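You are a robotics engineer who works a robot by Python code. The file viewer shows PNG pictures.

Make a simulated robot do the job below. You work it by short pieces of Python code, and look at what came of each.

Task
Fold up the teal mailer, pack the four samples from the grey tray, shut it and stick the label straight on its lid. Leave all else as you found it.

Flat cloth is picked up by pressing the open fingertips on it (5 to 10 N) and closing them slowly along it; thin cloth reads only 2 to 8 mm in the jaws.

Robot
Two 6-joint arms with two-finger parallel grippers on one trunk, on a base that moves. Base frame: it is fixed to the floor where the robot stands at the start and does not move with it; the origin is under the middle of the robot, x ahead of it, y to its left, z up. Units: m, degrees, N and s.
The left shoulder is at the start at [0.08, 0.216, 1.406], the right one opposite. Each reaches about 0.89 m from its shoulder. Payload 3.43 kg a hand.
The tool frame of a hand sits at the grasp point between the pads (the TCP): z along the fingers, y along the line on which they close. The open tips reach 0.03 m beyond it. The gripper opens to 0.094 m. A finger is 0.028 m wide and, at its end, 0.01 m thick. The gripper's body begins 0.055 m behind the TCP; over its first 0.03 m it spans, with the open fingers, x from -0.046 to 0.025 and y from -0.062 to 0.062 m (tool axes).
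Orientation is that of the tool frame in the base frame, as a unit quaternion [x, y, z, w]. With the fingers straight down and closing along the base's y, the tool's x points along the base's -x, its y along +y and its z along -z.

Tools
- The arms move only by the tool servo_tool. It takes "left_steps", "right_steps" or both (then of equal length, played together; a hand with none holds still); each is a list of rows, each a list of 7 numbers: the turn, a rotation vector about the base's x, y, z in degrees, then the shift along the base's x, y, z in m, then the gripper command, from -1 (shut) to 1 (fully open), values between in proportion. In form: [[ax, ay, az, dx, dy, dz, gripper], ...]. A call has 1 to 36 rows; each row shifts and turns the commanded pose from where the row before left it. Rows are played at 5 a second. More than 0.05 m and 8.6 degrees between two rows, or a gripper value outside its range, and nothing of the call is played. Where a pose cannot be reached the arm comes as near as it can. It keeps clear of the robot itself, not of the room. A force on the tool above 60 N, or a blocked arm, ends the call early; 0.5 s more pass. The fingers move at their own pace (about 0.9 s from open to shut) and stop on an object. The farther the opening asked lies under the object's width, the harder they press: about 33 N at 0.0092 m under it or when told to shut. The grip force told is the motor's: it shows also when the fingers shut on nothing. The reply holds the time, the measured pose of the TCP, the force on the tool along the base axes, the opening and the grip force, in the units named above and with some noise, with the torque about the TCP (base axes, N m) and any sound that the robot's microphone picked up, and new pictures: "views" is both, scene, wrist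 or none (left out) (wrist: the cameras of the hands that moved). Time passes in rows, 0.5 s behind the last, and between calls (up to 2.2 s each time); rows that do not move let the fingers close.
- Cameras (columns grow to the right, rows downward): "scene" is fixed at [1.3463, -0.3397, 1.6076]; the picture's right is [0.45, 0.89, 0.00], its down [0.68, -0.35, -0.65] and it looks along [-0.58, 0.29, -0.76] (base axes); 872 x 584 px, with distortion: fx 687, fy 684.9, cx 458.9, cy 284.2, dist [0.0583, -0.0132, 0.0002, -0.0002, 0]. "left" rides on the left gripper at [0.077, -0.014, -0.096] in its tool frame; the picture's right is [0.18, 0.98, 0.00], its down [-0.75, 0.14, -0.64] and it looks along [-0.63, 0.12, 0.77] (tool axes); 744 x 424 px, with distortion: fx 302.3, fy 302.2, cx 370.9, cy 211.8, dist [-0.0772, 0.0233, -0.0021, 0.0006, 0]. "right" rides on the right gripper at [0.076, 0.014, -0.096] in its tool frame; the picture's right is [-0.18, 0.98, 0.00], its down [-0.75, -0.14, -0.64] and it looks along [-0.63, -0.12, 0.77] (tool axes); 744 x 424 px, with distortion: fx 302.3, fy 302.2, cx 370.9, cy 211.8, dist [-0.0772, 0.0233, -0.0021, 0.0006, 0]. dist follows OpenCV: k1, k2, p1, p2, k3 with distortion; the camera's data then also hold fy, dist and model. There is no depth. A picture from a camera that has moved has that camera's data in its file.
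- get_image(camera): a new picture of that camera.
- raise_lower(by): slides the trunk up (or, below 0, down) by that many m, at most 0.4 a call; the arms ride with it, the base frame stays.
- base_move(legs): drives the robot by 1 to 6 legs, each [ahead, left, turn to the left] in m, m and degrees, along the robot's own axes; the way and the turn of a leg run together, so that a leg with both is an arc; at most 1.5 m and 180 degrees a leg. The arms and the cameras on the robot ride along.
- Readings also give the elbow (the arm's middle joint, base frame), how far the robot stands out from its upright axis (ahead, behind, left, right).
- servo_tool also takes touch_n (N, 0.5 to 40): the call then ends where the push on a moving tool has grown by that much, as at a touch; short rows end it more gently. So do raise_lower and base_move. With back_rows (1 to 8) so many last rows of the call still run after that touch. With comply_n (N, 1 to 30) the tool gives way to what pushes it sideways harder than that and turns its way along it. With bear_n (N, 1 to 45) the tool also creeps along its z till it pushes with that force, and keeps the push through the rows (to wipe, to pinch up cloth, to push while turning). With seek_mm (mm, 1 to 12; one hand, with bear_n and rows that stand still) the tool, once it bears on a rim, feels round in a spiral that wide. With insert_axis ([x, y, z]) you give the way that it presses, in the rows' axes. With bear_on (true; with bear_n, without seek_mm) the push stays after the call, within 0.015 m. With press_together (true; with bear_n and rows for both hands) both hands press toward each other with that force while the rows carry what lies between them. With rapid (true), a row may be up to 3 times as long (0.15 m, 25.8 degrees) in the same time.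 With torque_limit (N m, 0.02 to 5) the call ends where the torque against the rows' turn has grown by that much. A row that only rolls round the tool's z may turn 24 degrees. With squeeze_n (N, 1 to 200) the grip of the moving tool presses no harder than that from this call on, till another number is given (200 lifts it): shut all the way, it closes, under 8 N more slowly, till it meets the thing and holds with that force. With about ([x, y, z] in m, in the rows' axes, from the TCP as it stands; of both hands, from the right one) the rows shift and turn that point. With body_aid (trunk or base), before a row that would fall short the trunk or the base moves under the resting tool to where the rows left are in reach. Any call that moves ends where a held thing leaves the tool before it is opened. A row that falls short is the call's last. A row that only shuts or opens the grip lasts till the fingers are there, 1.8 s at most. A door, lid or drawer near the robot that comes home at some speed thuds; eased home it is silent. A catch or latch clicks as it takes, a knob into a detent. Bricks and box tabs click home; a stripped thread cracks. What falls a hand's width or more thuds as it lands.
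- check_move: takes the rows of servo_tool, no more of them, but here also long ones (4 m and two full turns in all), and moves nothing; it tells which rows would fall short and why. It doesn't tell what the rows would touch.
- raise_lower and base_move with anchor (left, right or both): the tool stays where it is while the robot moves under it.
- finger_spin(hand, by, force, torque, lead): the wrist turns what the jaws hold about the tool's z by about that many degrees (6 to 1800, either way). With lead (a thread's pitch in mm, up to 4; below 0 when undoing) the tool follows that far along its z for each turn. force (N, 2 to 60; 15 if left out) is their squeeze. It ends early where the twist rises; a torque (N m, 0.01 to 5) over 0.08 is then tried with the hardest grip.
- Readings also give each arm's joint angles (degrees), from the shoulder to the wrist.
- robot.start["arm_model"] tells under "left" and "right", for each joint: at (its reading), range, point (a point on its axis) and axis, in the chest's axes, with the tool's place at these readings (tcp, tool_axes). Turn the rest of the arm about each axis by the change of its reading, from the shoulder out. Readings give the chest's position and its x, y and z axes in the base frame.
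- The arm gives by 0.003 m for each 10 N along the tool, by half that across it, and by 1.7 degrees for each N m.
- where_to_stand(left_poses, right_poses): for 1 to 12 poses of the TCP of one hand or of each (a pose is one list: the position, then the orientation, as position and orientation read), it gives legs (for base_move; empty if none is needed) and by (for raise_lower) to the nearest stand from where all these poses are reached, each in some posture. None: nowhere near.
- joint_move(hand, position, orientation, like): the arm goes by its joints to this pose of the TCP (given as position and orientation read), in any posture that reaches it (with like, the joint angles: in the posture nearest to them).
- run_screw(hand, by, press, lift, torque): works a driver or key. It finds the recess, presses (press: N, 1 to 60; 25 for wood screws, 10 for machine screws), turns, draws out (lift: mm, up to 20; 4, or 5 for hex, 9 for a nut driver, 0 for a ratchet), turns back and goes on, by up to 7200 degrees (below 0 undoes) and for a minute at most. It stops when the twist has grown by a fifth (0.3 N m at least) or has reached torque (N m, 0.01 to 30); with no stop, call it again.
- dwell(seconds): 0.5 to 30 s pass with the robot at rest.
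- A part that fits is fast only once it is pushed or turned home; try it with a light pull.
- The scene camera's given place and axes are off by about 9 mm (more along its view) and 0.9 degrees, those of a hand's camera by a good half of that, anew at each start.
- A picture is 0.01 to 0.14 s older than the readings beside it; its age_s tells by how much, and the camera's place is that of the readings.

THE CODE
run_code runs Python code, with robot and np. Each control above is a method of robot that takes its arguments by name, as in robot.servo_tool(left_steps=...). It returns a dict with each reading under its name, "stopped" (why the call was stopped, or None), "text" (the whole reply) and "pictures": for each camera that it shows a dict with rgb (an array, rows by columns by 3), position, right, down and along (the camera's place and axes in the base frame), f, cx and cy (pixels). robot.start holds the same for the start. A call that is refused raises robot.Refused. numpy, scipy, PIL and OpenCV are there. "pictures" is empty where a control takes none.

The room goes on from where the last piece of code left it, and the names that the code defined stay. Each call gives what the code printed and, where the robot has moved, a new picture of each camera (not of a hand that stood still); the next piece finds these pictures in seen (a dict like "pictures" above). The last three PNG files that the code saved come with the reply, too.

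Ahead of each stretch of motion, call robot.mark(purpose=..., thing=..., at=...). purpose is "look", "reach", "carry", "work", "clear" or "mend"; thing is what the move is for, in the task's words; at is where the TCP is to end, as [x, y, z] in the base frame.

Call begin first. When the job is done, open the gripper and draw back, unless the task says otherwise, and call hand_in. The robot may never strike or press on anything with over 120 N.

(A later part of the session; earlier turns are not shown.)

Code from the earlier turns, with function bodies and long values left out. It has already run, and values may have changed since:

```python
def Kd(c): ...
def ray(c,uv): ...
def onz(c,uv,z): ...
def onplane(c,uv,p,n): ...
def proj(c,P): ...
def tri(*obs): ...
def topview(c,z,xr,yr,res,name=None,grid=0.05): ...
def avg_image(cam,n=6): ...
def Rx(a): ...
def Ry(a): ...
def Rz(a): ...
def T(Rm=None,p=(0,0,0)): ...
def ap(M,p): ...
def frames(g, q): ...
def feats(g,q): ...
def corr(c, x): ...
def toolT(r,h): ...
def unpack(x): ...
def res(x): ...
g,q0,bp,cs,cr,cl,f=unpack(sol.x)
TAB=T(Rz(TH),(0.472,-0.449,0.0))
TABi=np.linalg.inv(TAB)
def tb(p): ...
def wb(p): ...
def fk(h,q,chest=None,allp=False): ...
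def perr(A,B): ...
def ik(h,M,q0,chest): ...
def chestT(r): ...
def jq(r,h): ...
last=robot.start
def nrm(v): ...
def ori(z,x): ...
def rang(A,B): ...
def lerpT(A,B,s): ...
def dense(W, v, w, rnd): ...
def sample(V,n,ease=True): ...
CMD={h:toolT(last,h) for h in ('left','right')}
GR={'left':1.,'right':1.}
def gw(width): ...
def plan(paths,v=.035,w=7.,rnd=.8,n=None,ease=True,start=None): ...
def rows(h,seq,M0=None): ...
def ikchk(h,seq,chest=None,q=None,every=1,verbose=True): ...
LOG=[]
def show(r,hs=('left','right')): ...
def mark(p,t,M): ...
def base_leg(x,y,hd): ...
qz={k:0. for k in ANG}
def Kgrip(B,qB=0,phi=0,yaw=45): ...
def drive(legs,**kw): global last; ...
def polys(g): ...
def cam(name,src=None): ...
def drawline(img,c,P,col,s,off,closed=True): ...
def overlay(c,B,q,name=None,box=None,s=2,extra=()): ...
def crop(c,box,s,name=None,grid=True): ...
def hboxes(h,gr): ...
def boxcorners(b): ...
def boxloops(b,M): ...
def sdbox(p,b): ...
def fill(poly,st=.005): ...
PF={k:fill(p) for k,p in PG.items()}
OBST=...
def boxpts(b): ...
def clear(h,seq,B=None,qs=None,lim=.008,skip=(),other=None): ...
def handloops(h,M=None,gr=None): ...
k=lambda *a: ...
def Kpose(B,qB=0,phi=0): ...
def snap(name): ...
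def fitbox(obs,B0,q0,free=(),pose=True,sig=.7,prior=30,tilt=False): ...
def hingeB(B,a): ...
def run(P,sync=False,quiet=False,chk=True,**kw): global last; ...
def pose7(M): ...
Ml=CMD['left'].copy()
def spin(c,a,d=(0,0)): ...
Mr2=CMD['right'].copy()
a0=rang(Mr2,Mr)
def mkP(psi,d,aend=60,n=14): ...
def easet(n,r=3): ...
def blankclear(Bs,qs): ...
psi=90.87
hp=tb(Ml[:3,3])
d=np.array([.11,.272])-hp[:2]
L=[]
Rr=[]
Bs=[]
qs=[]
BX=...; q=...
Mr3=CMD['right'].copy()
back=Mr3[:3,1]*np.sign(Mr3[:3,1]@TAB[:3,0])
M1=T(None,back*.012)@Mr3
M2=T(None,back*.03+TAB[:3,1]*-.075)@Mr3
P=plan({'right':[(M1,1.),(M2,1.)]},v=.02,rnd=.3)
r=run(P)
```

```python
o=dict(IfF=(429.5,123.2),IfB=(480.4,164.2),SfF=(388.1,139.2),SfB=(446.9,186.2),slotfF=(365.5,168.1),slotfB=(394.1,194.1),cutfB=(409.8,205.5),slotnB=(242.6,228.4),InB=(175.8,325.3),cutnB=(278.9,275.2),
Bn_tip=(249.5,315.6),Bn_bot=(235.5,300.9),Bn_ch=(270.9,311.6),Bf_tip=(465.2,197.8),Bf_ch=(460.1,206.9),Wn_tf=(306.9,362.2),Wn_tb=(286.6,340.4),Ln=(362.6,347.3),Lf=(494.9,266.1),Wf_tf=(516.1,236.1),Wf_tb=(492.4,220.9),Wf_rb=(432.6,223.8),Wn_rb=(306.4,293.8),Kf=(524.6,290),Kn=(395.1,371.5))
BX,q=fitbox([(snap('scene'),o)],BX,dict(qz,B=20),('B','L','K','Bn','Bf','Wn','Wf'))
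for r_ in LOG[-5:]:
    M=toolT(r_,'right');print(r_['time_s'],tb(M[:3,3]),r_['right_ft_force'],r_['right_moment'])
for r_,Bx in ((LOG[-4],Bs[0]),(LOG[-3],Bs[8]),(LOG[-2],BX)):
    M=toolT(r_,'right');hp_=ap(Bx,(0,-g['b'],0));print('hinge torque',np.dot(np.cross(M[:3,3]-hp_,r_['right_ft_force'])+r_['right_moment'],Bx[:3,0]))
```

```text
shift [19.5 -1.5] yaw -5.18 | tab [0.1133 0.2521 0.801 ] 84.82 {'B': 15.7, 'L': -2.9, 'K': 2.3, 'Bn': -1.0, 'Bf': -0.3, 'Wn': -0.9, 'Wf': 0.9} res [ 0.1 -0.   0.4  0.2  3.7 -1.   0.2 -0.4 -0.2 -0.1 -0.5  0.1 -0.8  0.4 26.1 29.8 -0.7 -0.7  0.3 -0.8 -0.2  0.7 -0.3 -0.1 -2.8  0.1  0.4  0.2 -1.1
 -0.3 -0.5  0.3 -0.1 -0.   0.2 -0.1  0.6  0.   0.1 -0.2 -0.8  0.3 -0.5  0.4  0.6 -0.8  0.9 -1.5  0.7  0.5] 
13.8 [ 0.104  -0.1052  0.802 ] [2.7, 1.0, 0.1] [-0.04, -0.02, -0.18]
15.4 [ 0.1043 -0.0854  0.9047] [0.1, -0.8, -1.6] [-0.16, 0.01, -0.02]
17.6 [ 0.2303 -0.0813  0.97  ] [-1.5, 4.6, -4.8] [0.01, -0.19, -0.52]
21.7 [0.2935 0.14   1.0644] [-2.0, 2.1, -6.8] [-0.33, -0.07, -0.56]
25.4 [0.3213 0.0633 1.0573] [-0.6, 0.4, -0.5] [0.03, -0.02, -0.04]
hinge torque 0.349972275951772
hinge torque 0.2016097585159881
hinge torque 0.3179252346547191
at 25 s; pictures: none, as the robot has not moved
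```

```python
Q=dict(qz,B=15.7,L=-2.9,K=2.3)
CMD['right']=toolT(last,'right')
def tipframe(Rm,corner,loc):
    # tool pose whose tool-frame point loc sits at corner
    return T(Rm,np.array(corner)-Rm@np.array(loc))
RF=Rz(-15)@ori((0,-1,-1),(0,1,-1))
def pushF(B,th,X=-.085,rho=.056):
    t=np.radians(th);c=np.array([X,g['b']+rho*np.cos(t)+.0015*np.sin(t),rho*np.sin(t)-.0015*np.cos(t)])
    return B@tipframe(RF,c,(-.014,0,.03))
print('tool dir (box frame)',RF[:,2],'tab',(TABi@BX)[:3,:3]@RF[:,2])
RF=Rz(15)@ori((0,-1,-1),(0,1,-1))
print('tool dir (box frame)',RF[:,2],'tab',(TABi@BX)[:3,:3]@RF[:,2])
shiftb=T(None,TAB[:3,0]*-.12);ch=shiftb@chestT(last)
st={'right':(shiftb@CMD['right'],1.)}
A=T(None,BX[:3,1]*.03)@pushF(BX,-35)
via=lerpT(st['right'][0],A,.75);via[:3,3]=wb((-.085,.10,.87))
P1=plan({'right':[(via,-1.),A,pushF(BX,-35)]},start=st)
Qs,_=ikchk('right',P1['right'],ch);clear('right',P1['right'],BX,Q,lim=.015,other=(toolT(last,'left'),GR['left']))
ths=list(range(-30,146,10))+[146]
sq=[(pushF(BX,t),-1.) for t in ths]
Qs,_=ikchk('right',sq,ch,Qs[-1]);clear('right',sq,BX,[dict(Q,F=max(t,(t+30)*.6)) for t in ths],lim=.01,other=(toolT(last,'left'),GR['left']))
clear('left',[(toolT(last,'left'),GR['left'])],BX,dict(Q,F=146),lim=.01)
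print([fk('right',x,np.eye(4),True)[1][2].round(2) for x in Qs[::4]])
ikchk('left',[toolT(last,'left')],ch);
```

```text
tool dir (box frame) [-0.183  -0.683  -0.7071] tab [ 0.6637 -0.2439 -0.7071]
tool dir (box frame) [ 0.183  -0.683  -0.7071] tab [ 0.6967  0.1206 -0.7071]
right maxerr mm 0.0@10 min [ -36.  -29.   37.  -32. -108.  -81.] max [ 15.  49. 114.  64. -33.  46.] end [-36. -17.  91. -32. -37.  46.] jump 30
right close: fin-/F -3@16, fin+/F -1@16, tip-/F 1@13, tip+/F 3@13, tip-/Fn 7@12, tip+/Fn 11@12, fin-/Fn 12@14
right maxerr mm 0.0@4 min [-38. -21.  92. -32. -49.  21.] max [-24.  -9. 107. -15. -37.  46.] end [-24.  -9.  96. -15. -44.  21.] jump 2
right close: tip-/F -4@18, fin-/F -4@0, tip+/F -3@18, fin+/F -1@0
left close: fin+/F -3@0, tip-/base 1@0, tip+/base 1@0, tip-/table 4@0, tip+/table 4@0, fin-/F 7@0
[array([ 0.02, -0.26, -0.36]), array([ 0.01, -0.27, -0.35]), array([ 0.01, -0.26, -0.35]), array([ 0.03, -0.25, -0.36]), array([ 0.05, -0.23, -0.36])]
left maxerr mm 0.0@0 min [-21.  30.  55.  -0. -84.  21.] max [-21.  30.  55.  -0. -84.  21.] end [-21.  30.  55.  -0. -84.  21.] jump 0
at 25 s; pictures: none, as the robot has not moved
```

```python
mark('reach','mailer front wall',pushF(BX,-42))
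r=drive([[-.12,0.01,0]],anchor='left')
RF=ori((0,-1,-1),(0,1,-1))
def pF(th): return pushF(BX,th,X=-.09)
A=T(None,BX[:3,1]*.035)@pF(-42)
via=lerpT(CMD['right'],A,.8);via[:3,3]=wb((-.10,.11,.85))
P1=plan({'right':[(via,-1.),A,pF(-42)]},w=6)
Qs,_=ikchk('right',P1['right']);clear('right',P1['right'],BX,Q,lim=.015,other=(toolT(last,'left'),GR['left']))
print(robot.check_move(right_steps=rows('right',P1['right']))['text'])
ths=list(range(-40,141,10))
sq=[(pF(t),-1.) for t in ths]
clear('right',sq,BX,[dict(Q,F=max(t,(t+30)*.6)) for t in ths],lim=.01,other=(toolT(last,'left'),GR['left']))
overlay(snap('scene'),BX,Q,'a.png',(100,40,560,400),3.5);
```

```text
stopped: None t 28.3
left tab [0.1134 0.2694 0.8333] dev [0. 0. 0.] 0.0deg F(tab) [ 2.6  0.  16.2] M [ 0.08  0.12 -0.15] w 0.0797 gf 0.0 q [-21.  30.  53.  -0. -83.  22.]
right tab [0.2023 0.0718 1.0582] dev [0. 0. 0.] 0.0deg F(tab) [0.  0.1 0. ] M [-0.01  0.01  0.  ] w 0.0942 gf 0.1 q [  13.   55.   26.   62. -106.  -86.]
robot [-0.0348, -0.353, 17.6] tab [-0.4574  0.2384  0.    ] chest [-0.0357, -0.3515, 1.4048] stands [0.738, 0.411, 0.356, 0.413]
right maxerr mm 0.0@18 min [ -44.  -31.   35.  -44. -107.  -81.] max [ 15.  50. 115.  63. -35.  70.] end [-42. -13.  87. -44. -49.  70.] jump 31
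right close: fin+/F 0@19, fin-/F 0@19, tip-/F 3@15, tip+/F 4@15, tip-/Fn 6@15, tip+/Fn 8@15
every row is in reach
right close: fin+/F -5@0, fin-/F -5@0, tip+/F -2@18, tip-/F -2@18, hand/other 14@(18, 'body', 'cam')
at 28 s; pictures: scene, right, a.png
```

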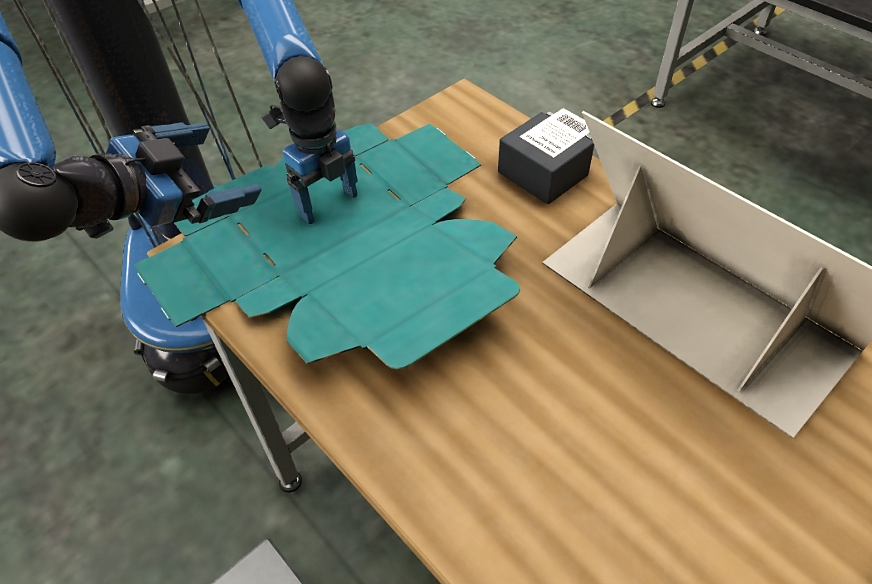

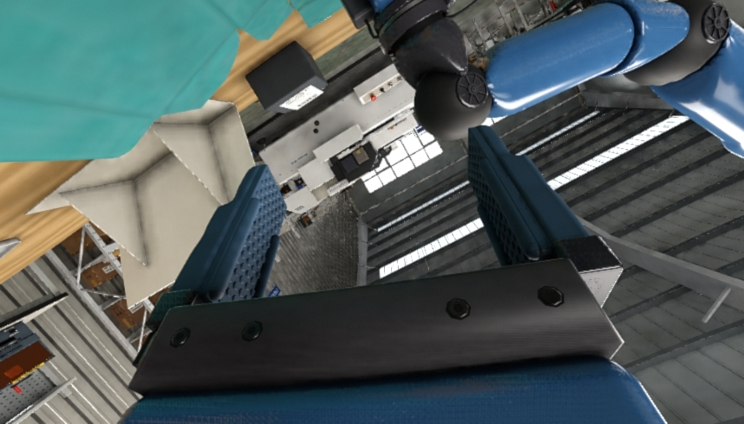

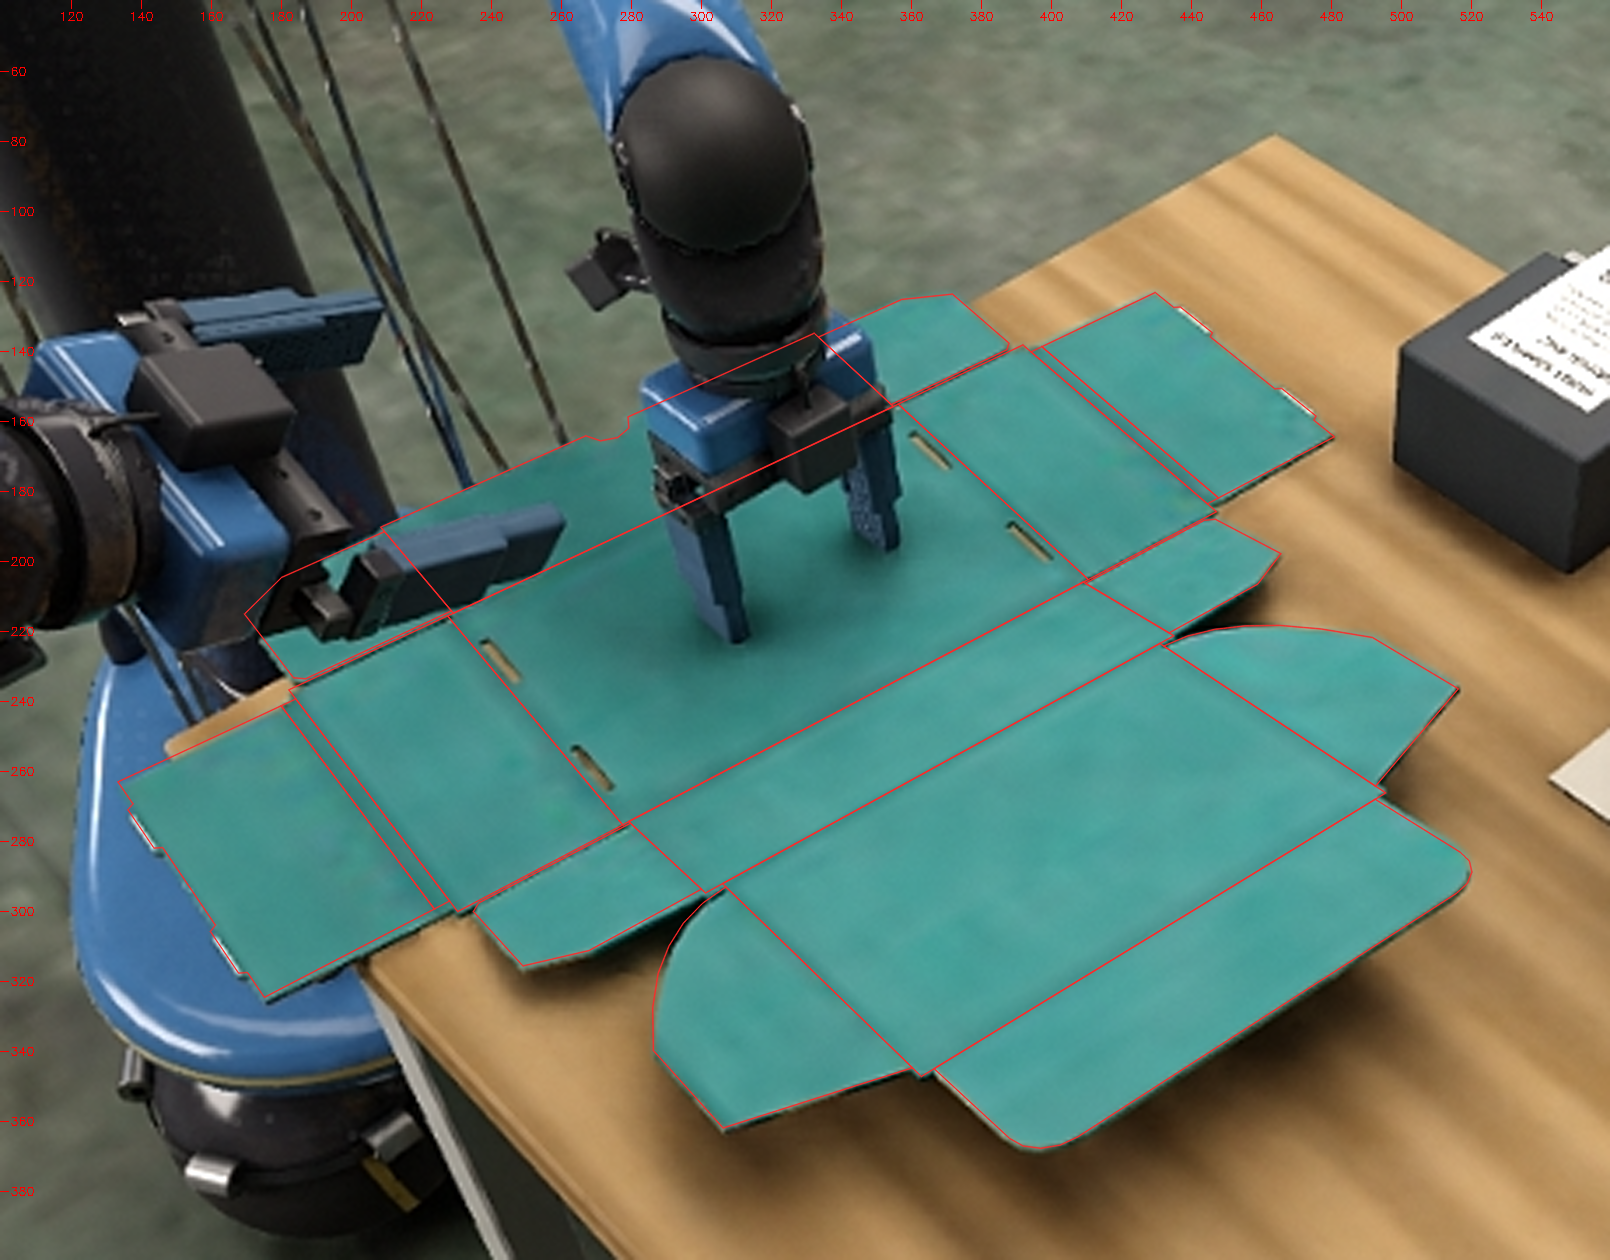

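```python
A=T(None,BX[:3,1]*.045)@pF(-38)
via=lerpT(CMD['right'],A,.8);via[:3,3]=wb((-.125,.11,.85))
P1=plan({'right':[(via,-1.),A,pushF(BX,-38,X=-.095)]},w=6)
clear('right',P1['right'],BX,Q,lim=.012)
mark('reach','mailer front wall',pF(-38))
r=run(P1)
def pF(th): return pushF(BX,th,X=-.095)
def hold(P,n=3):
    return {h:s+[s[-1]]*n for h,s in P.items()}
mark('work','fold the mailer front wall',pF(140))
r=run(hold(plan({'right':[pF(t) for t in range(-30,91,10)]},v=.012,rnd=0)))
if np.linalg.norm(r['right_ft_force'])<15:
    r=run(hold(plan({'right':[pF(t) for t in range(100,141,10)]},v=.012,rnd=0)))
```

```text
right close: fin+/F 0@19, fin-/F 0@19, fin-/Fn 11@19
stopped: None t 32.7
left tab [0.115  0.2689 0.834 ] dev [ 1.6 -0.5  0.7] 0.1deg F(tab) [0.6 0.5 1.6] M [0.02 0.02 0.  ] w 0.0798 gf 0.0 q [-21.  30.  53.  -0. -83.  22.]
right tab [-0.0503  0.1714  0.7746] dev [ 1.6 -0.3 -2.1] 0.2deg F(tab) [-0.3  0.5  1.3] M [-0.03  0.05  0.01] w 0.0004 gf 0.1 q [-41. -14.  88. -44. -48.  70.]
  | right joints allow a turn about the tool's z of: [100.0, -240.0]
stopped: None t 35.9
left tab [0.1166 0.2688 0.8354] dev [ 3.2 -0.6  2.1] 0.5deg F(tab) [5.2 0.4 6.8] M [-0.01 -0.08  0.03] w 0.0798 gf 0.1 q [-21.  30.  54.  -0. -83.  22.]
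right tab [-0.0127  0.167   0.8657] dev [-2.3 -0.9 -2.6] 0.4deg F(tab) [-3.9 -2.3 -3. ] M [-0.04  0.14 -0.03] w 0.0 gf 0.0 q [-35. -14. 104. -32. -59.  50.]
  | left_mean force: [4.08, 1.46, 6.52]
  | right_mean force: [-3.71, -2.51, -1.88]
  | right joints allow a turn about the tool's z of: [120.0, -220.0]
stopped: None t 38.0
left tab [0.1158 0.2693 0.8337] dev [ 2.4 -0.1  0.4] 0.2deg F(tab) [ 1.1 -0.1  3.2] M [ 0.01 -0.01  0.03] w 0.0798 gf 0.1 q [-21.  30.  53.  -0. -83.  22.]
right tab [0.0338 0.1638 0.8476] dev [ 0.9 -0.1 -1.9] 0.2deg F(tab) [-1.1 -1.2 -1.2] M [ 0.02 -0.02  0.02] w 0.0002 gf 0.0 q [-30.  -8.  96. -31. -53.  46.]
  | left_mean force: [1.54, 0.38, 2.6]
  | right_mean force: [-1.39, -1.48, -1.04]
  | right joints allow a turn about the tool's z of: [120.0, -210.0]
at 38 s; pictures: scene, right
```

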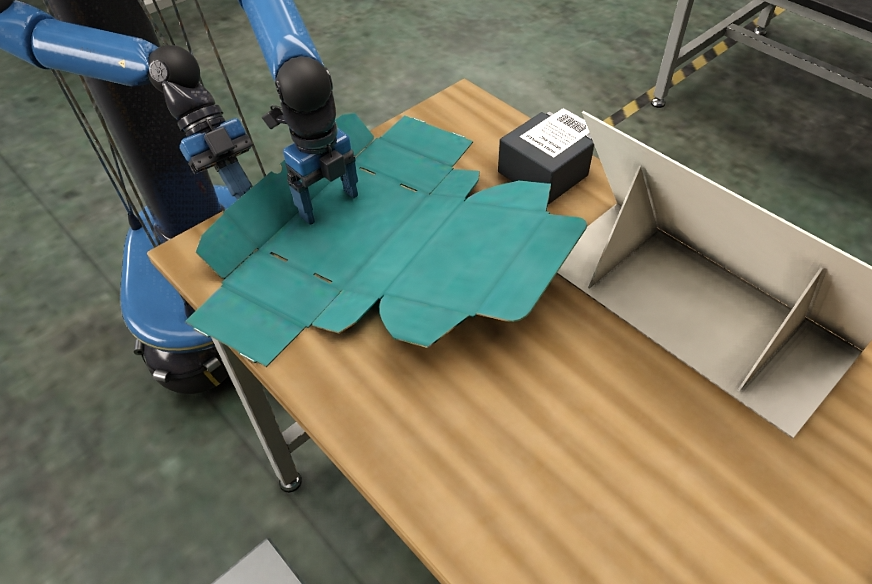

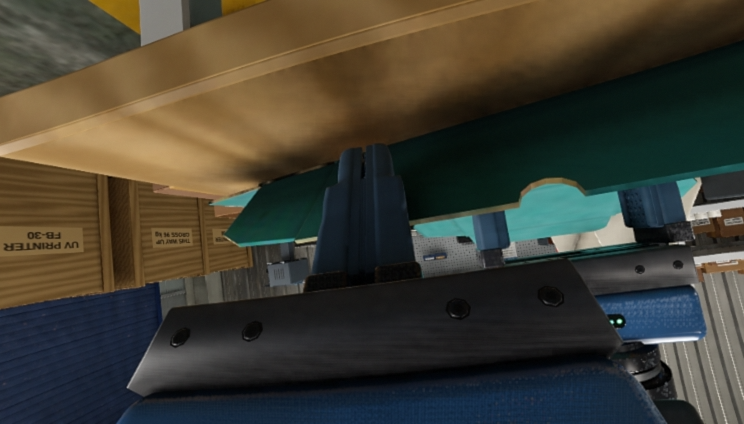

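```python
overlay(snap('scene'),None,Q,'a.png',(170,80,630,380),3.8)
overlay(snap('left'),None,Q,'b.png',None,2);
```

```text
at 38 s; pictures: a.png, b.png
```

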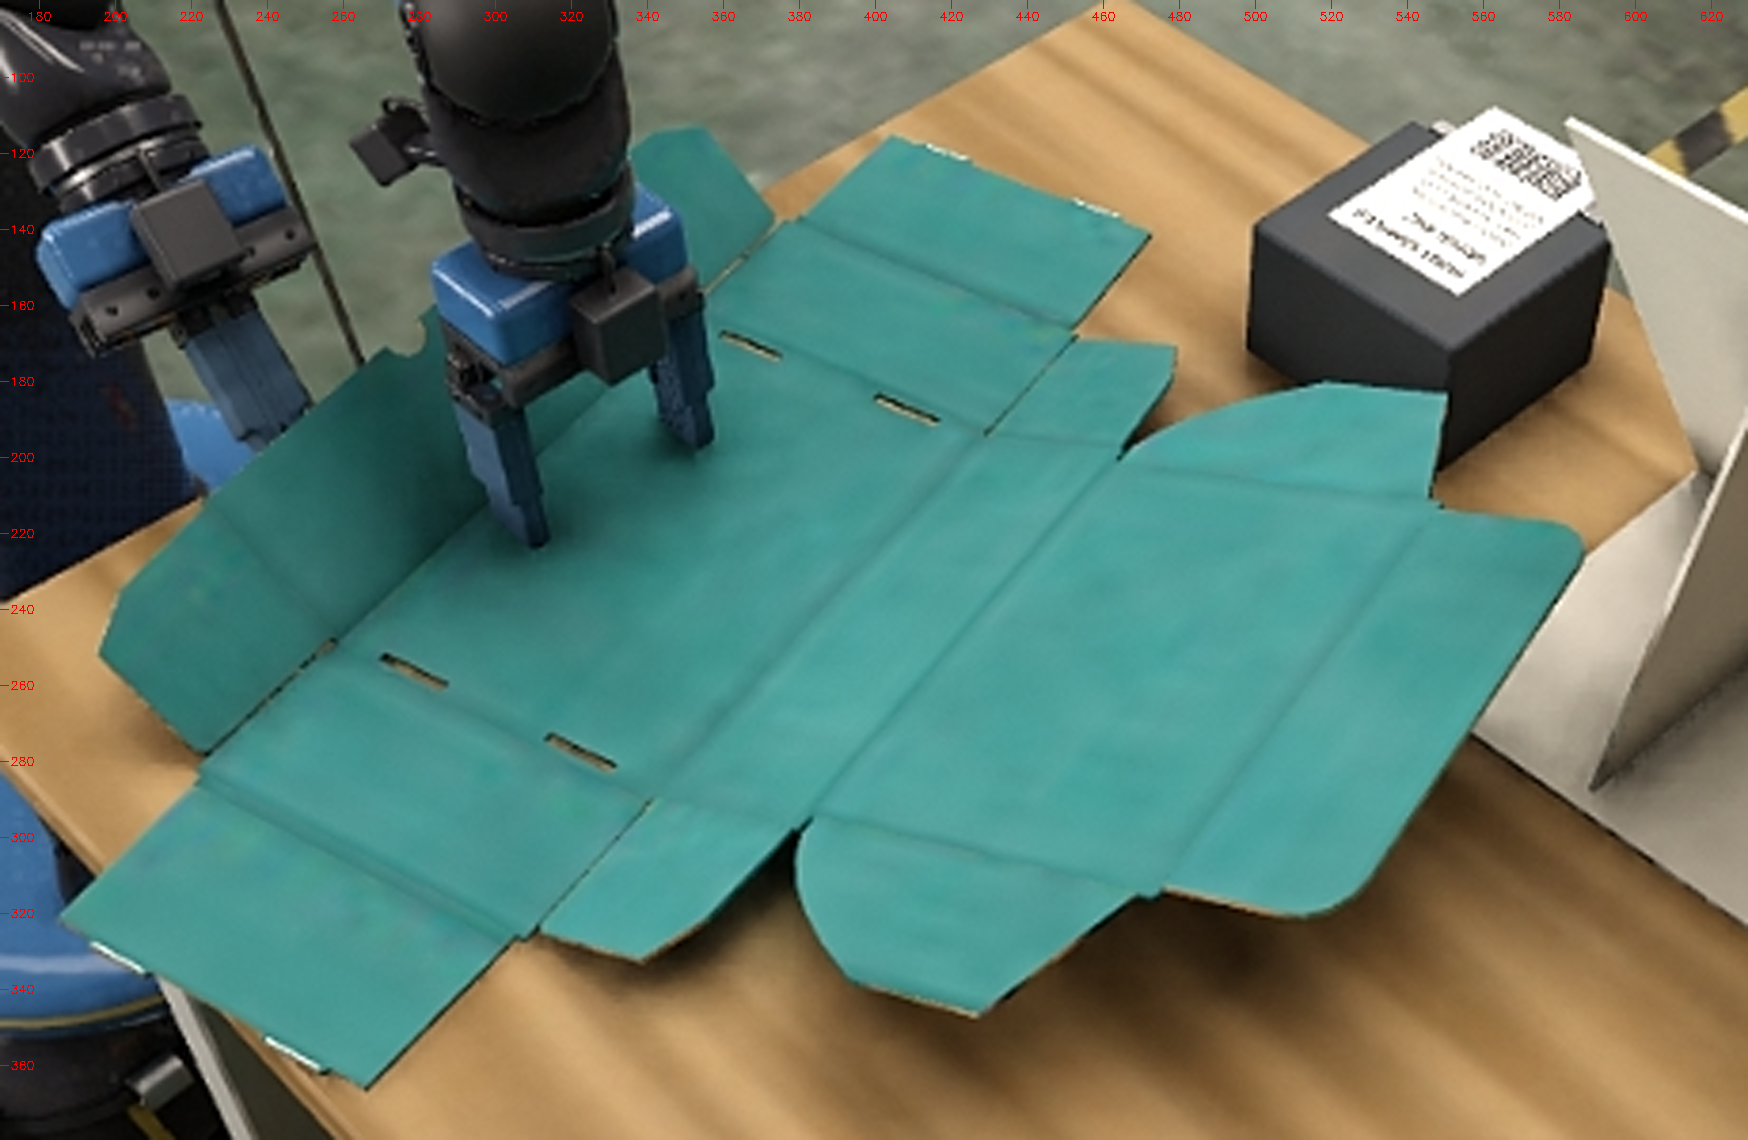

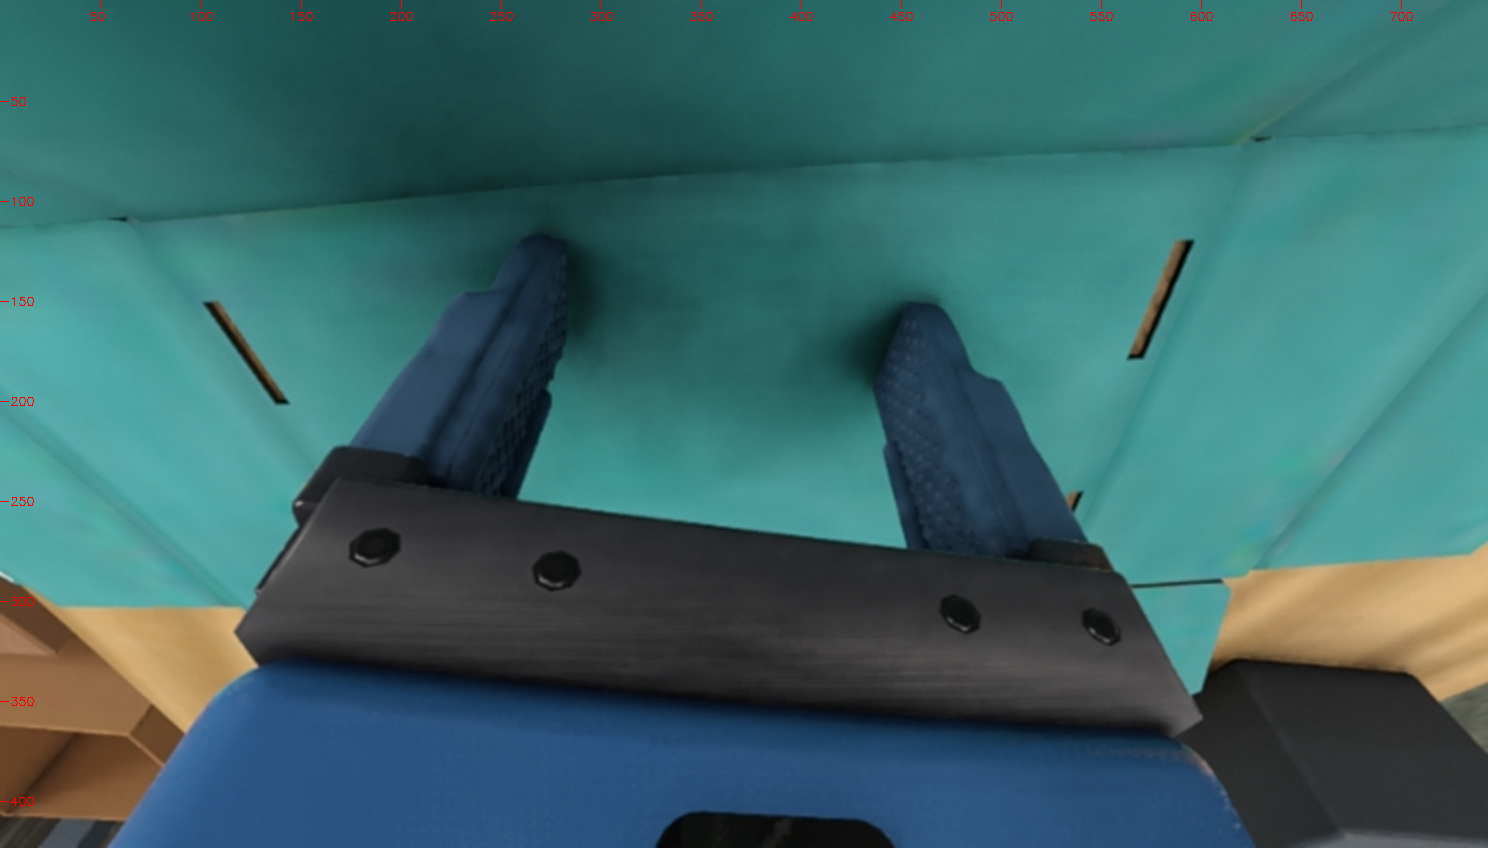

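```python
def px(o,org,s): return {k:(org[0]+v[0]/s-.5,org[1]+v[1]/s-.5) for k,v in o.items()}
o=px(dict(slotnF=(414,670),slotnB=(580,751),slotfF=(751,346),slotfB=(907,409),InF=(61,920),InB=(367,1089),IfF=(892,136),IfB=(1151,233),Fn_tip=(100,652),Fn_ch=(120,595),Ff_tip=(706,127),Bn_tip=(641,960),Bf_tip=(1176,346),Wn_tf=(978,1014),Wf_tf=(1447,394)),(170,80),3.8)
BX,Q=fitbox([(snap('scene'),o)],BX@T(Rz(20),(0,-.04,0)),dict(Q,F=50),('F','B','L'))
blankclear([BX],[Q])
Bi=np.linalg.inv(BX)
print('holder in box',ap(Bi,toolT(last,'left')[:3,3]),'pusher corner',ap(Bi@toolT(last,'right'),(-.014,0,.03)))
```

```text
shift [ 17.3 -14.5] yaw 0.80 | tab [0.1628 0.2688 0.801 ] 105.62 {'F': 48.6, 'B': 21.5, 'L': -3.3} res [-0.   0.7  0.4  0.9 -0.1  0.3 -0.   0.9 -1.  -0.3 -0.1 -0.  -0.3  0.3  0.3  0.7 -0.3 -0.4 -0.  -2.  -0.6 -0.7  0.5 -0.5  0.1  0.1  0.6 -0.4  0.2
  0.1] 
blank clear {'disp': np.float64(0.019), 'rack': np.float64(-0.04)}
holder in box [0.0131 0.0451 0.0327] pusher corner [-0.0775  0.1234  0.0352]
at 38 s; pictures: none, as the robot has not moved
```

```python
for h in CMD: CMD[h]=toolT(last,h)
def holder(B,X,Y,tilt=0,dz=0):
    Rm=Rx(-tilt)@ori((0,0,-1),(0,1,0))
    return B@tipframe(Rm,(X,Y+.014,.001+dz),(.014,0,.03))
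Hh=holder(BX,.02,-.014,10)
print((TABi@Hh)[:3,2])
Rb=pushF(BX,12,X=-.09)
P=plan({'left':[T(None,(0,0,.008))@CMD['left'],holder(BX,.02,-.014,10,.008),holder(BX,.02,-.014,10,.002)],'right':[T(None,BX[:3,1]*.02)@CMD['right'],T(None,BX[:3,1]*.012+[0,0,.012])@Rb]},v=.015,rnd=.4)
ikchk('left',P['left']);ikchk('right',P['right']);clear('right',P['right'],BX,dict(Q,F=25),lim=.006)
mark('mend','hold the mailer base down again',Hh)
r=run(P)
def press(h,f=18,n=4):
    return run({h:[(CMD[h],GR[h])]*n},bear_n=f,bear_on=True,sync=True,chk=False)
r=press('left')
overlay(snap('scene'),BX,dict(Q,F=25),'a.png',(170,80,630,380),3.8);
```

```text
[ 0.1672  0.0468 -0.9848]
left maxerr mm 0.0@5 min [-21.  30.  47.  -6. -84.  22.] max [-20.  34.  55.  -0. -73.  36.] end [-20.  34.  47.  -6. -73.  36.] jump 4
right maxerr mm 0.0@6 min [-30. -15.  96. -31. -53.  -0.] max [-15.  -8. 100.   0. -40.  47.] end [-15. -15.  99.   0. -40.  -0.] jump 15
right close: tip+/F -6@1, tip-/F -5@0, fin+/F 3@0, tip+/table 4@6, tip-/table 4@6
stopped: None t 39.8
left tab [0.1654 0.2905 0.8344] dev [-0.2  0.1 -1.6] 0.3deg F(tab) [ 0.4 -1.2  0.2] M [0.02 0.   0.01] w 0.0798 gf 0.1 q [-20.  34.  47.  -6. -73.  36.]
right tab [0.0121 0.1339 0.8346] dev [-0.4  0.6  0.1] 0.4deg F(tab) [-0.8  0.   0.2] M [-0.05  0.04  0.  ] w 0.0003 gf 0.1 q [-15. -15.  99.   0. -40.  -1.]
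  | left joints allow a turn about the tool's z of: [200.0, -130.0]
  | right joints allow a turn about the tool's z of: [170.0, -170.0]
stopped: None t 40.8
left tab [0.1659 0.2903 0.834 ] dev [ 0.3 -0.1 -2. ] 0.1deg F(tab) [-5.2  2.7 18.5] M [ 0.03  0.31 -0.03] w 0.0798 gf 0.2 q [-20.  35.  45.  -6. -72.  36.]
right tab [0.0119 0.1339 0.8351] dev [-0.6  0.5  0.6] 0.4deg F(tab) [-0.1  0.8  0.1] M [ 0.    0.01 -0.03] w 0.0003 gf 0.0 q [-15. -15.  99.   0. -40.  -0.]
  | left_mean force: [-4.44, -0.55, 12.59]
  | right_mean force: [0.0, 0.0, -0.22]
  | left joints allow a turn about the tool's z of: [200.0, -130.0]
at 41 s; pictures: scene, right, left, a.png
```

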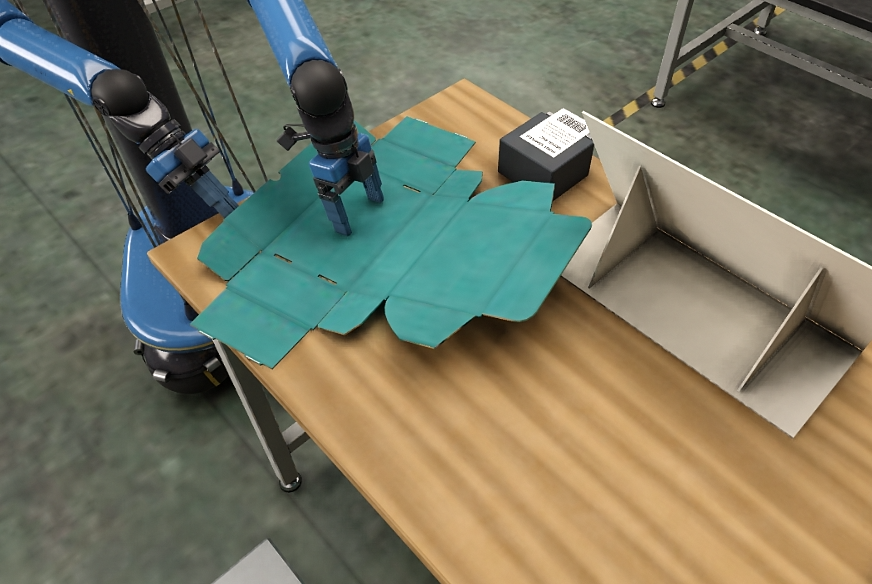

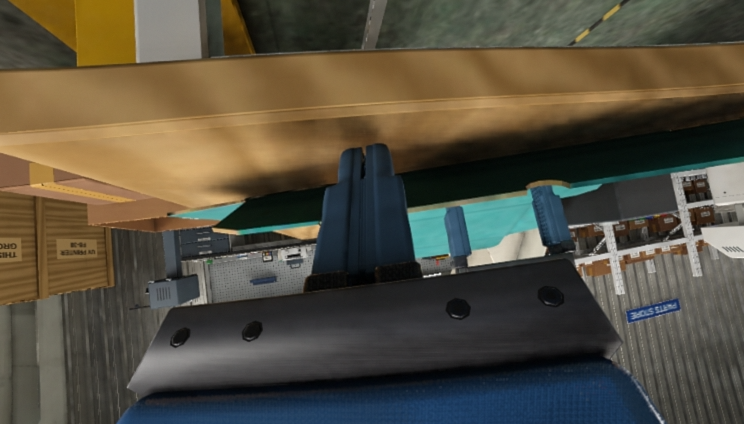

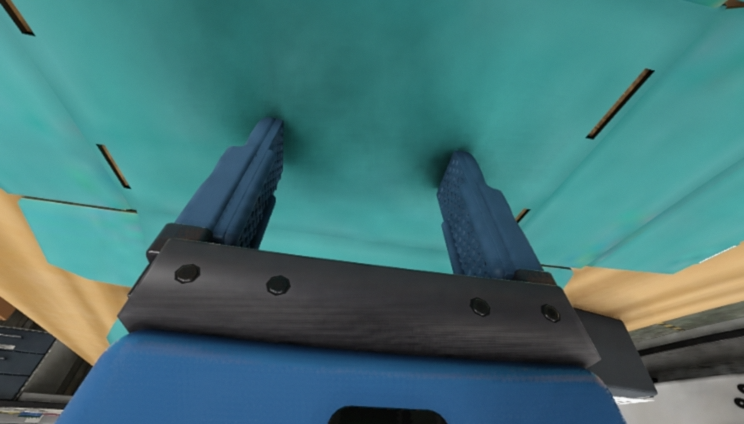

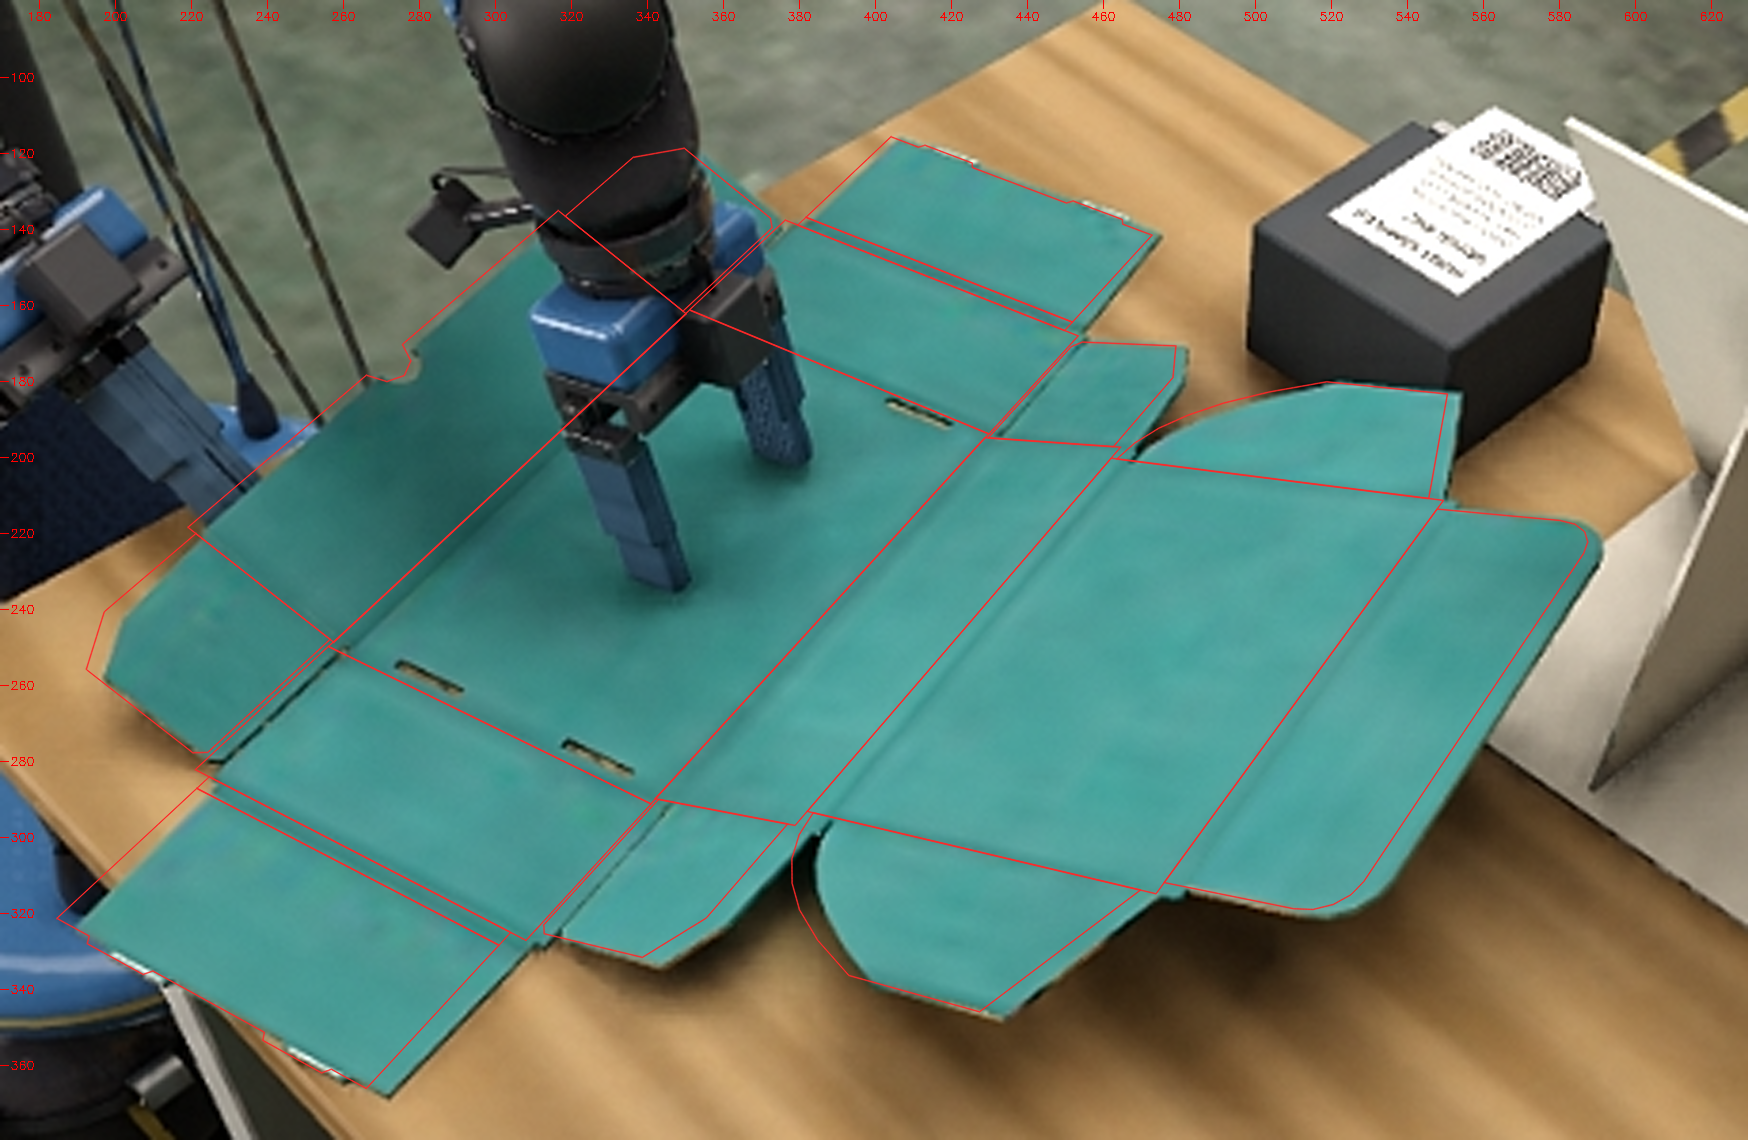

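```python
o=px(dict(slotnF=(429,676),slotnB=(597,757),slotfB=(919,413),InB=(390,1097),IfB=(1162,235),Fn_tip=(104,678),Fn_ch=(122,622),Bn_tip=(661,965),Bf_tip=(1187,348),Wn_tf=(1001,1018),Wf_tf=(1461,395)),(170,80),3.8)
BX,Q=fitbox([(snap('scene'),o)],BX,dict(Q,F=30),('F','B','L'))
def pF(th): return pushF(BX,th,X=-.088)
ths=list(range(30,141,10))
clear('right',[(pF(t),-1.) for t in ths],BX,[dict(Q,F=t) for t in ths],lim=.006,other=(toolT(last,'left'),GR['left']));clear('left',[(toolT(last,'left'),GR['left'])],BX,dict(Q,F=140),lim=.015)
mark('work','fold the mailer front wall',pF(140))
r=run(hold(plan({'right':[pF(t) for t in ths]},v=.012,rnd=0)))
overlay(snap('scene'),BX,dict(Q,F=140),'a.png',(170,80,470,330),5);
```

```text
shift [ 1.4 -6.2] yaw 0.33 | tab [0.1683 0.2718 0.801 ] 105.95 {'F': 22.4, 'B': 21.1, 'L': -2.9} res [-0.1  0.4  0.2  0.3 -0.   0.4 -0.9 -0.7  0.   0.4 -0.9  0.1 -1.1 -0.2  0.6 -0.6  0.4  0.   0.6 -0.5  0.4  0.1] 
right close: tip+/F -5@0, tip-/F -5@0, fin+/F 4@1, fin-/F 4@1, hand/other 24@(11, 'body', 'cam')
left close: tip-/base 0@0, tip+/base 1@0, tip+/table 3@0, tip-/table 3@0, fin-/F 8@0, fin+/F 9@0
stopped: None t 44.3
left tab [0.1705 0.2891 0.8346] dev [ 4.6 -1.3  0.6] 0.9deg F(tab) [ 1.5 -0.9 17.2] M [0.14 0.13 0.27] w 0.0801 gf 0.0 q [-20.  35.  44.  -6. -71.  37.]
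right tab [0.1235 0.1693 0.8533] dev [0.4 1.9 3.8] 0.8deg F(tab) [-2.3  0.7  4.1] M [ 0.09 -0.14  0.06] w 0.0004 gf 0.9 q [-16.   3.  84.   0. -42.  -1.]
  | left_mean force: [1.88, -0.54, 17.27]
  | right_mean force: [-2.16, 0.64, 4.48]
  | right joints allow a turn about the tool's z of: [170.0, -170.0]
at 44 s; pictures: scene, right, left, a.png
```

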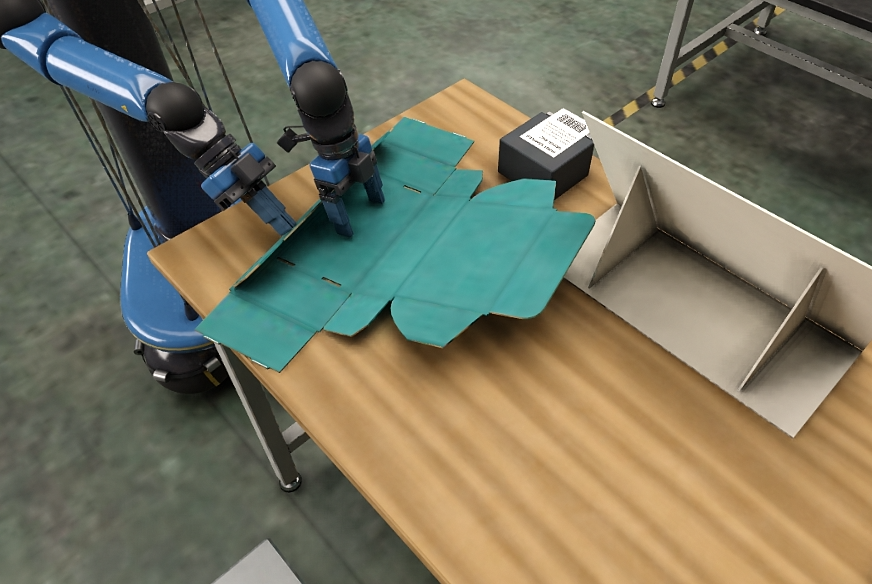

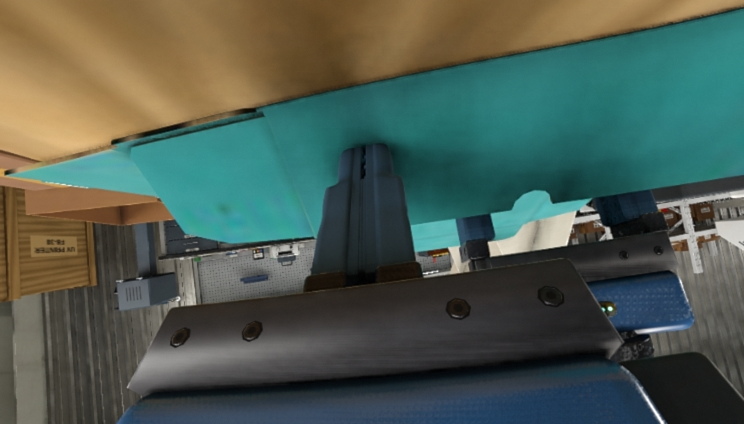

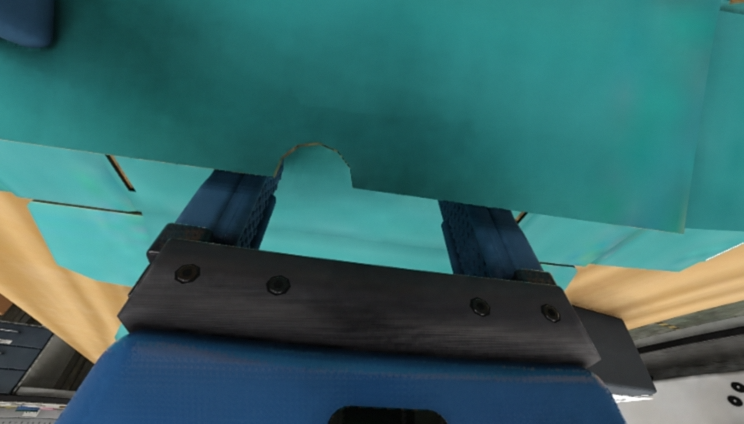

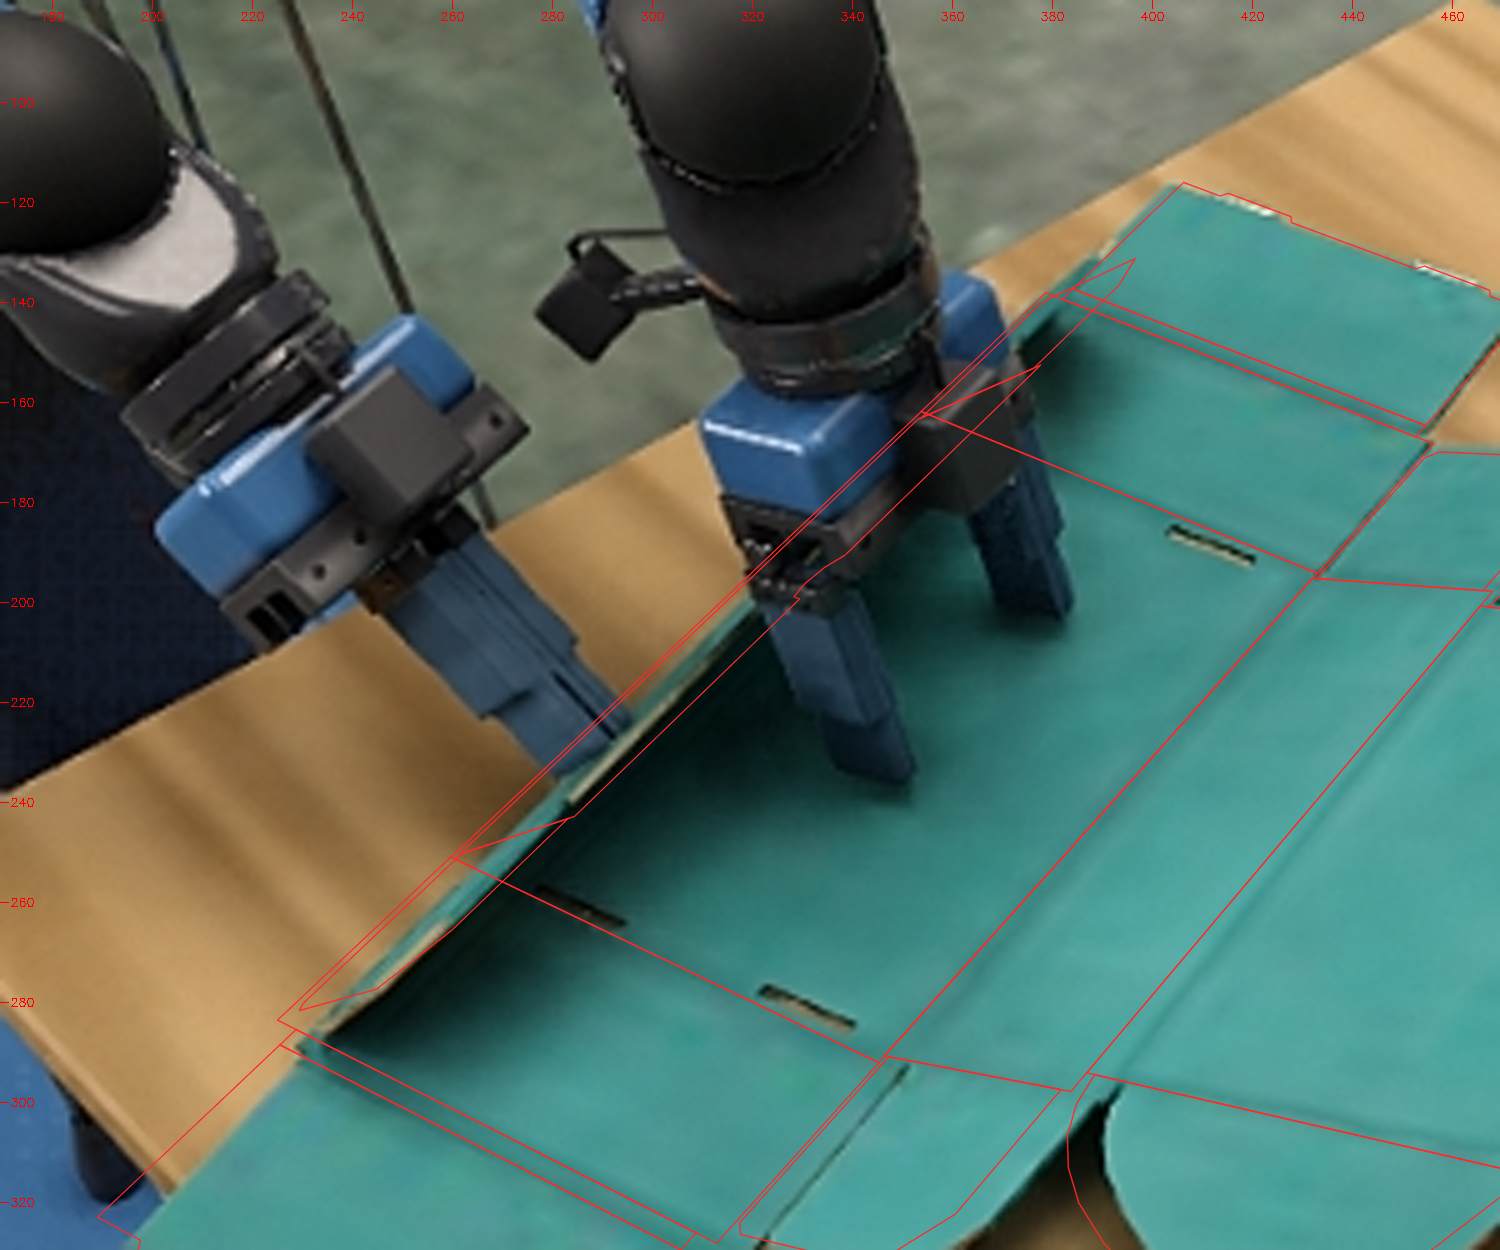

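```python
o=px(dict(slotnB=(806,1008),slotfB=(1213,545),cutnB=(908,1068),IfF=(1171,186)),(170,80),5)
BX,Q=fitbox([(snap('scene'),o),(snap('left'),dict(Ff_top=(685,231)))],BX,dict(Q,F=130),('F',))
mark('clear','mailer front wall',pF(70))
r=run(plan({'right':[pF(t) for t in range(120,69,-10)]},v=.012,rnd=0))
overlay(snap('scene'),BX,dict(Q,F=85),'a.png',(170,80,470,330),5);
```

```text
shift [-1.5 -6.4] yaw 1.04 | tab [0.1749 0.2721 0.801 ] 107.00 {'F': 129.9} res [ 0.3  0.4  1.1  1.1  0.  -0.1  2.2  0.4  0.  -0.8] 
stopped: None t 47.0
left tab [0.1705 0.2891 0.8345] dev [ 4.6 -1.3  0.5] 0.8deg F(tab) [ 0.5 -0.6 17.2] M [0.12 0.18 0.29] w 0.0801 gf 0.1 q [-20.  35.  44.  -6. -71.  37.]
right tab [0.0711 0.1498 0.8631] dev [-0.6  1.2 -1.3] 0.3deg F(tab) [-1.1 -0.2 -1. ] M [ 0.02  0.02 -0.02] w 0.0004 gf 0.1 q [-14.  -6.  96.   2. -46.  -3.]
  | right joints allow a turn about the tool's z of: [170.0, -170.0]
at 47 s; pictures: scene, right, a.png
```

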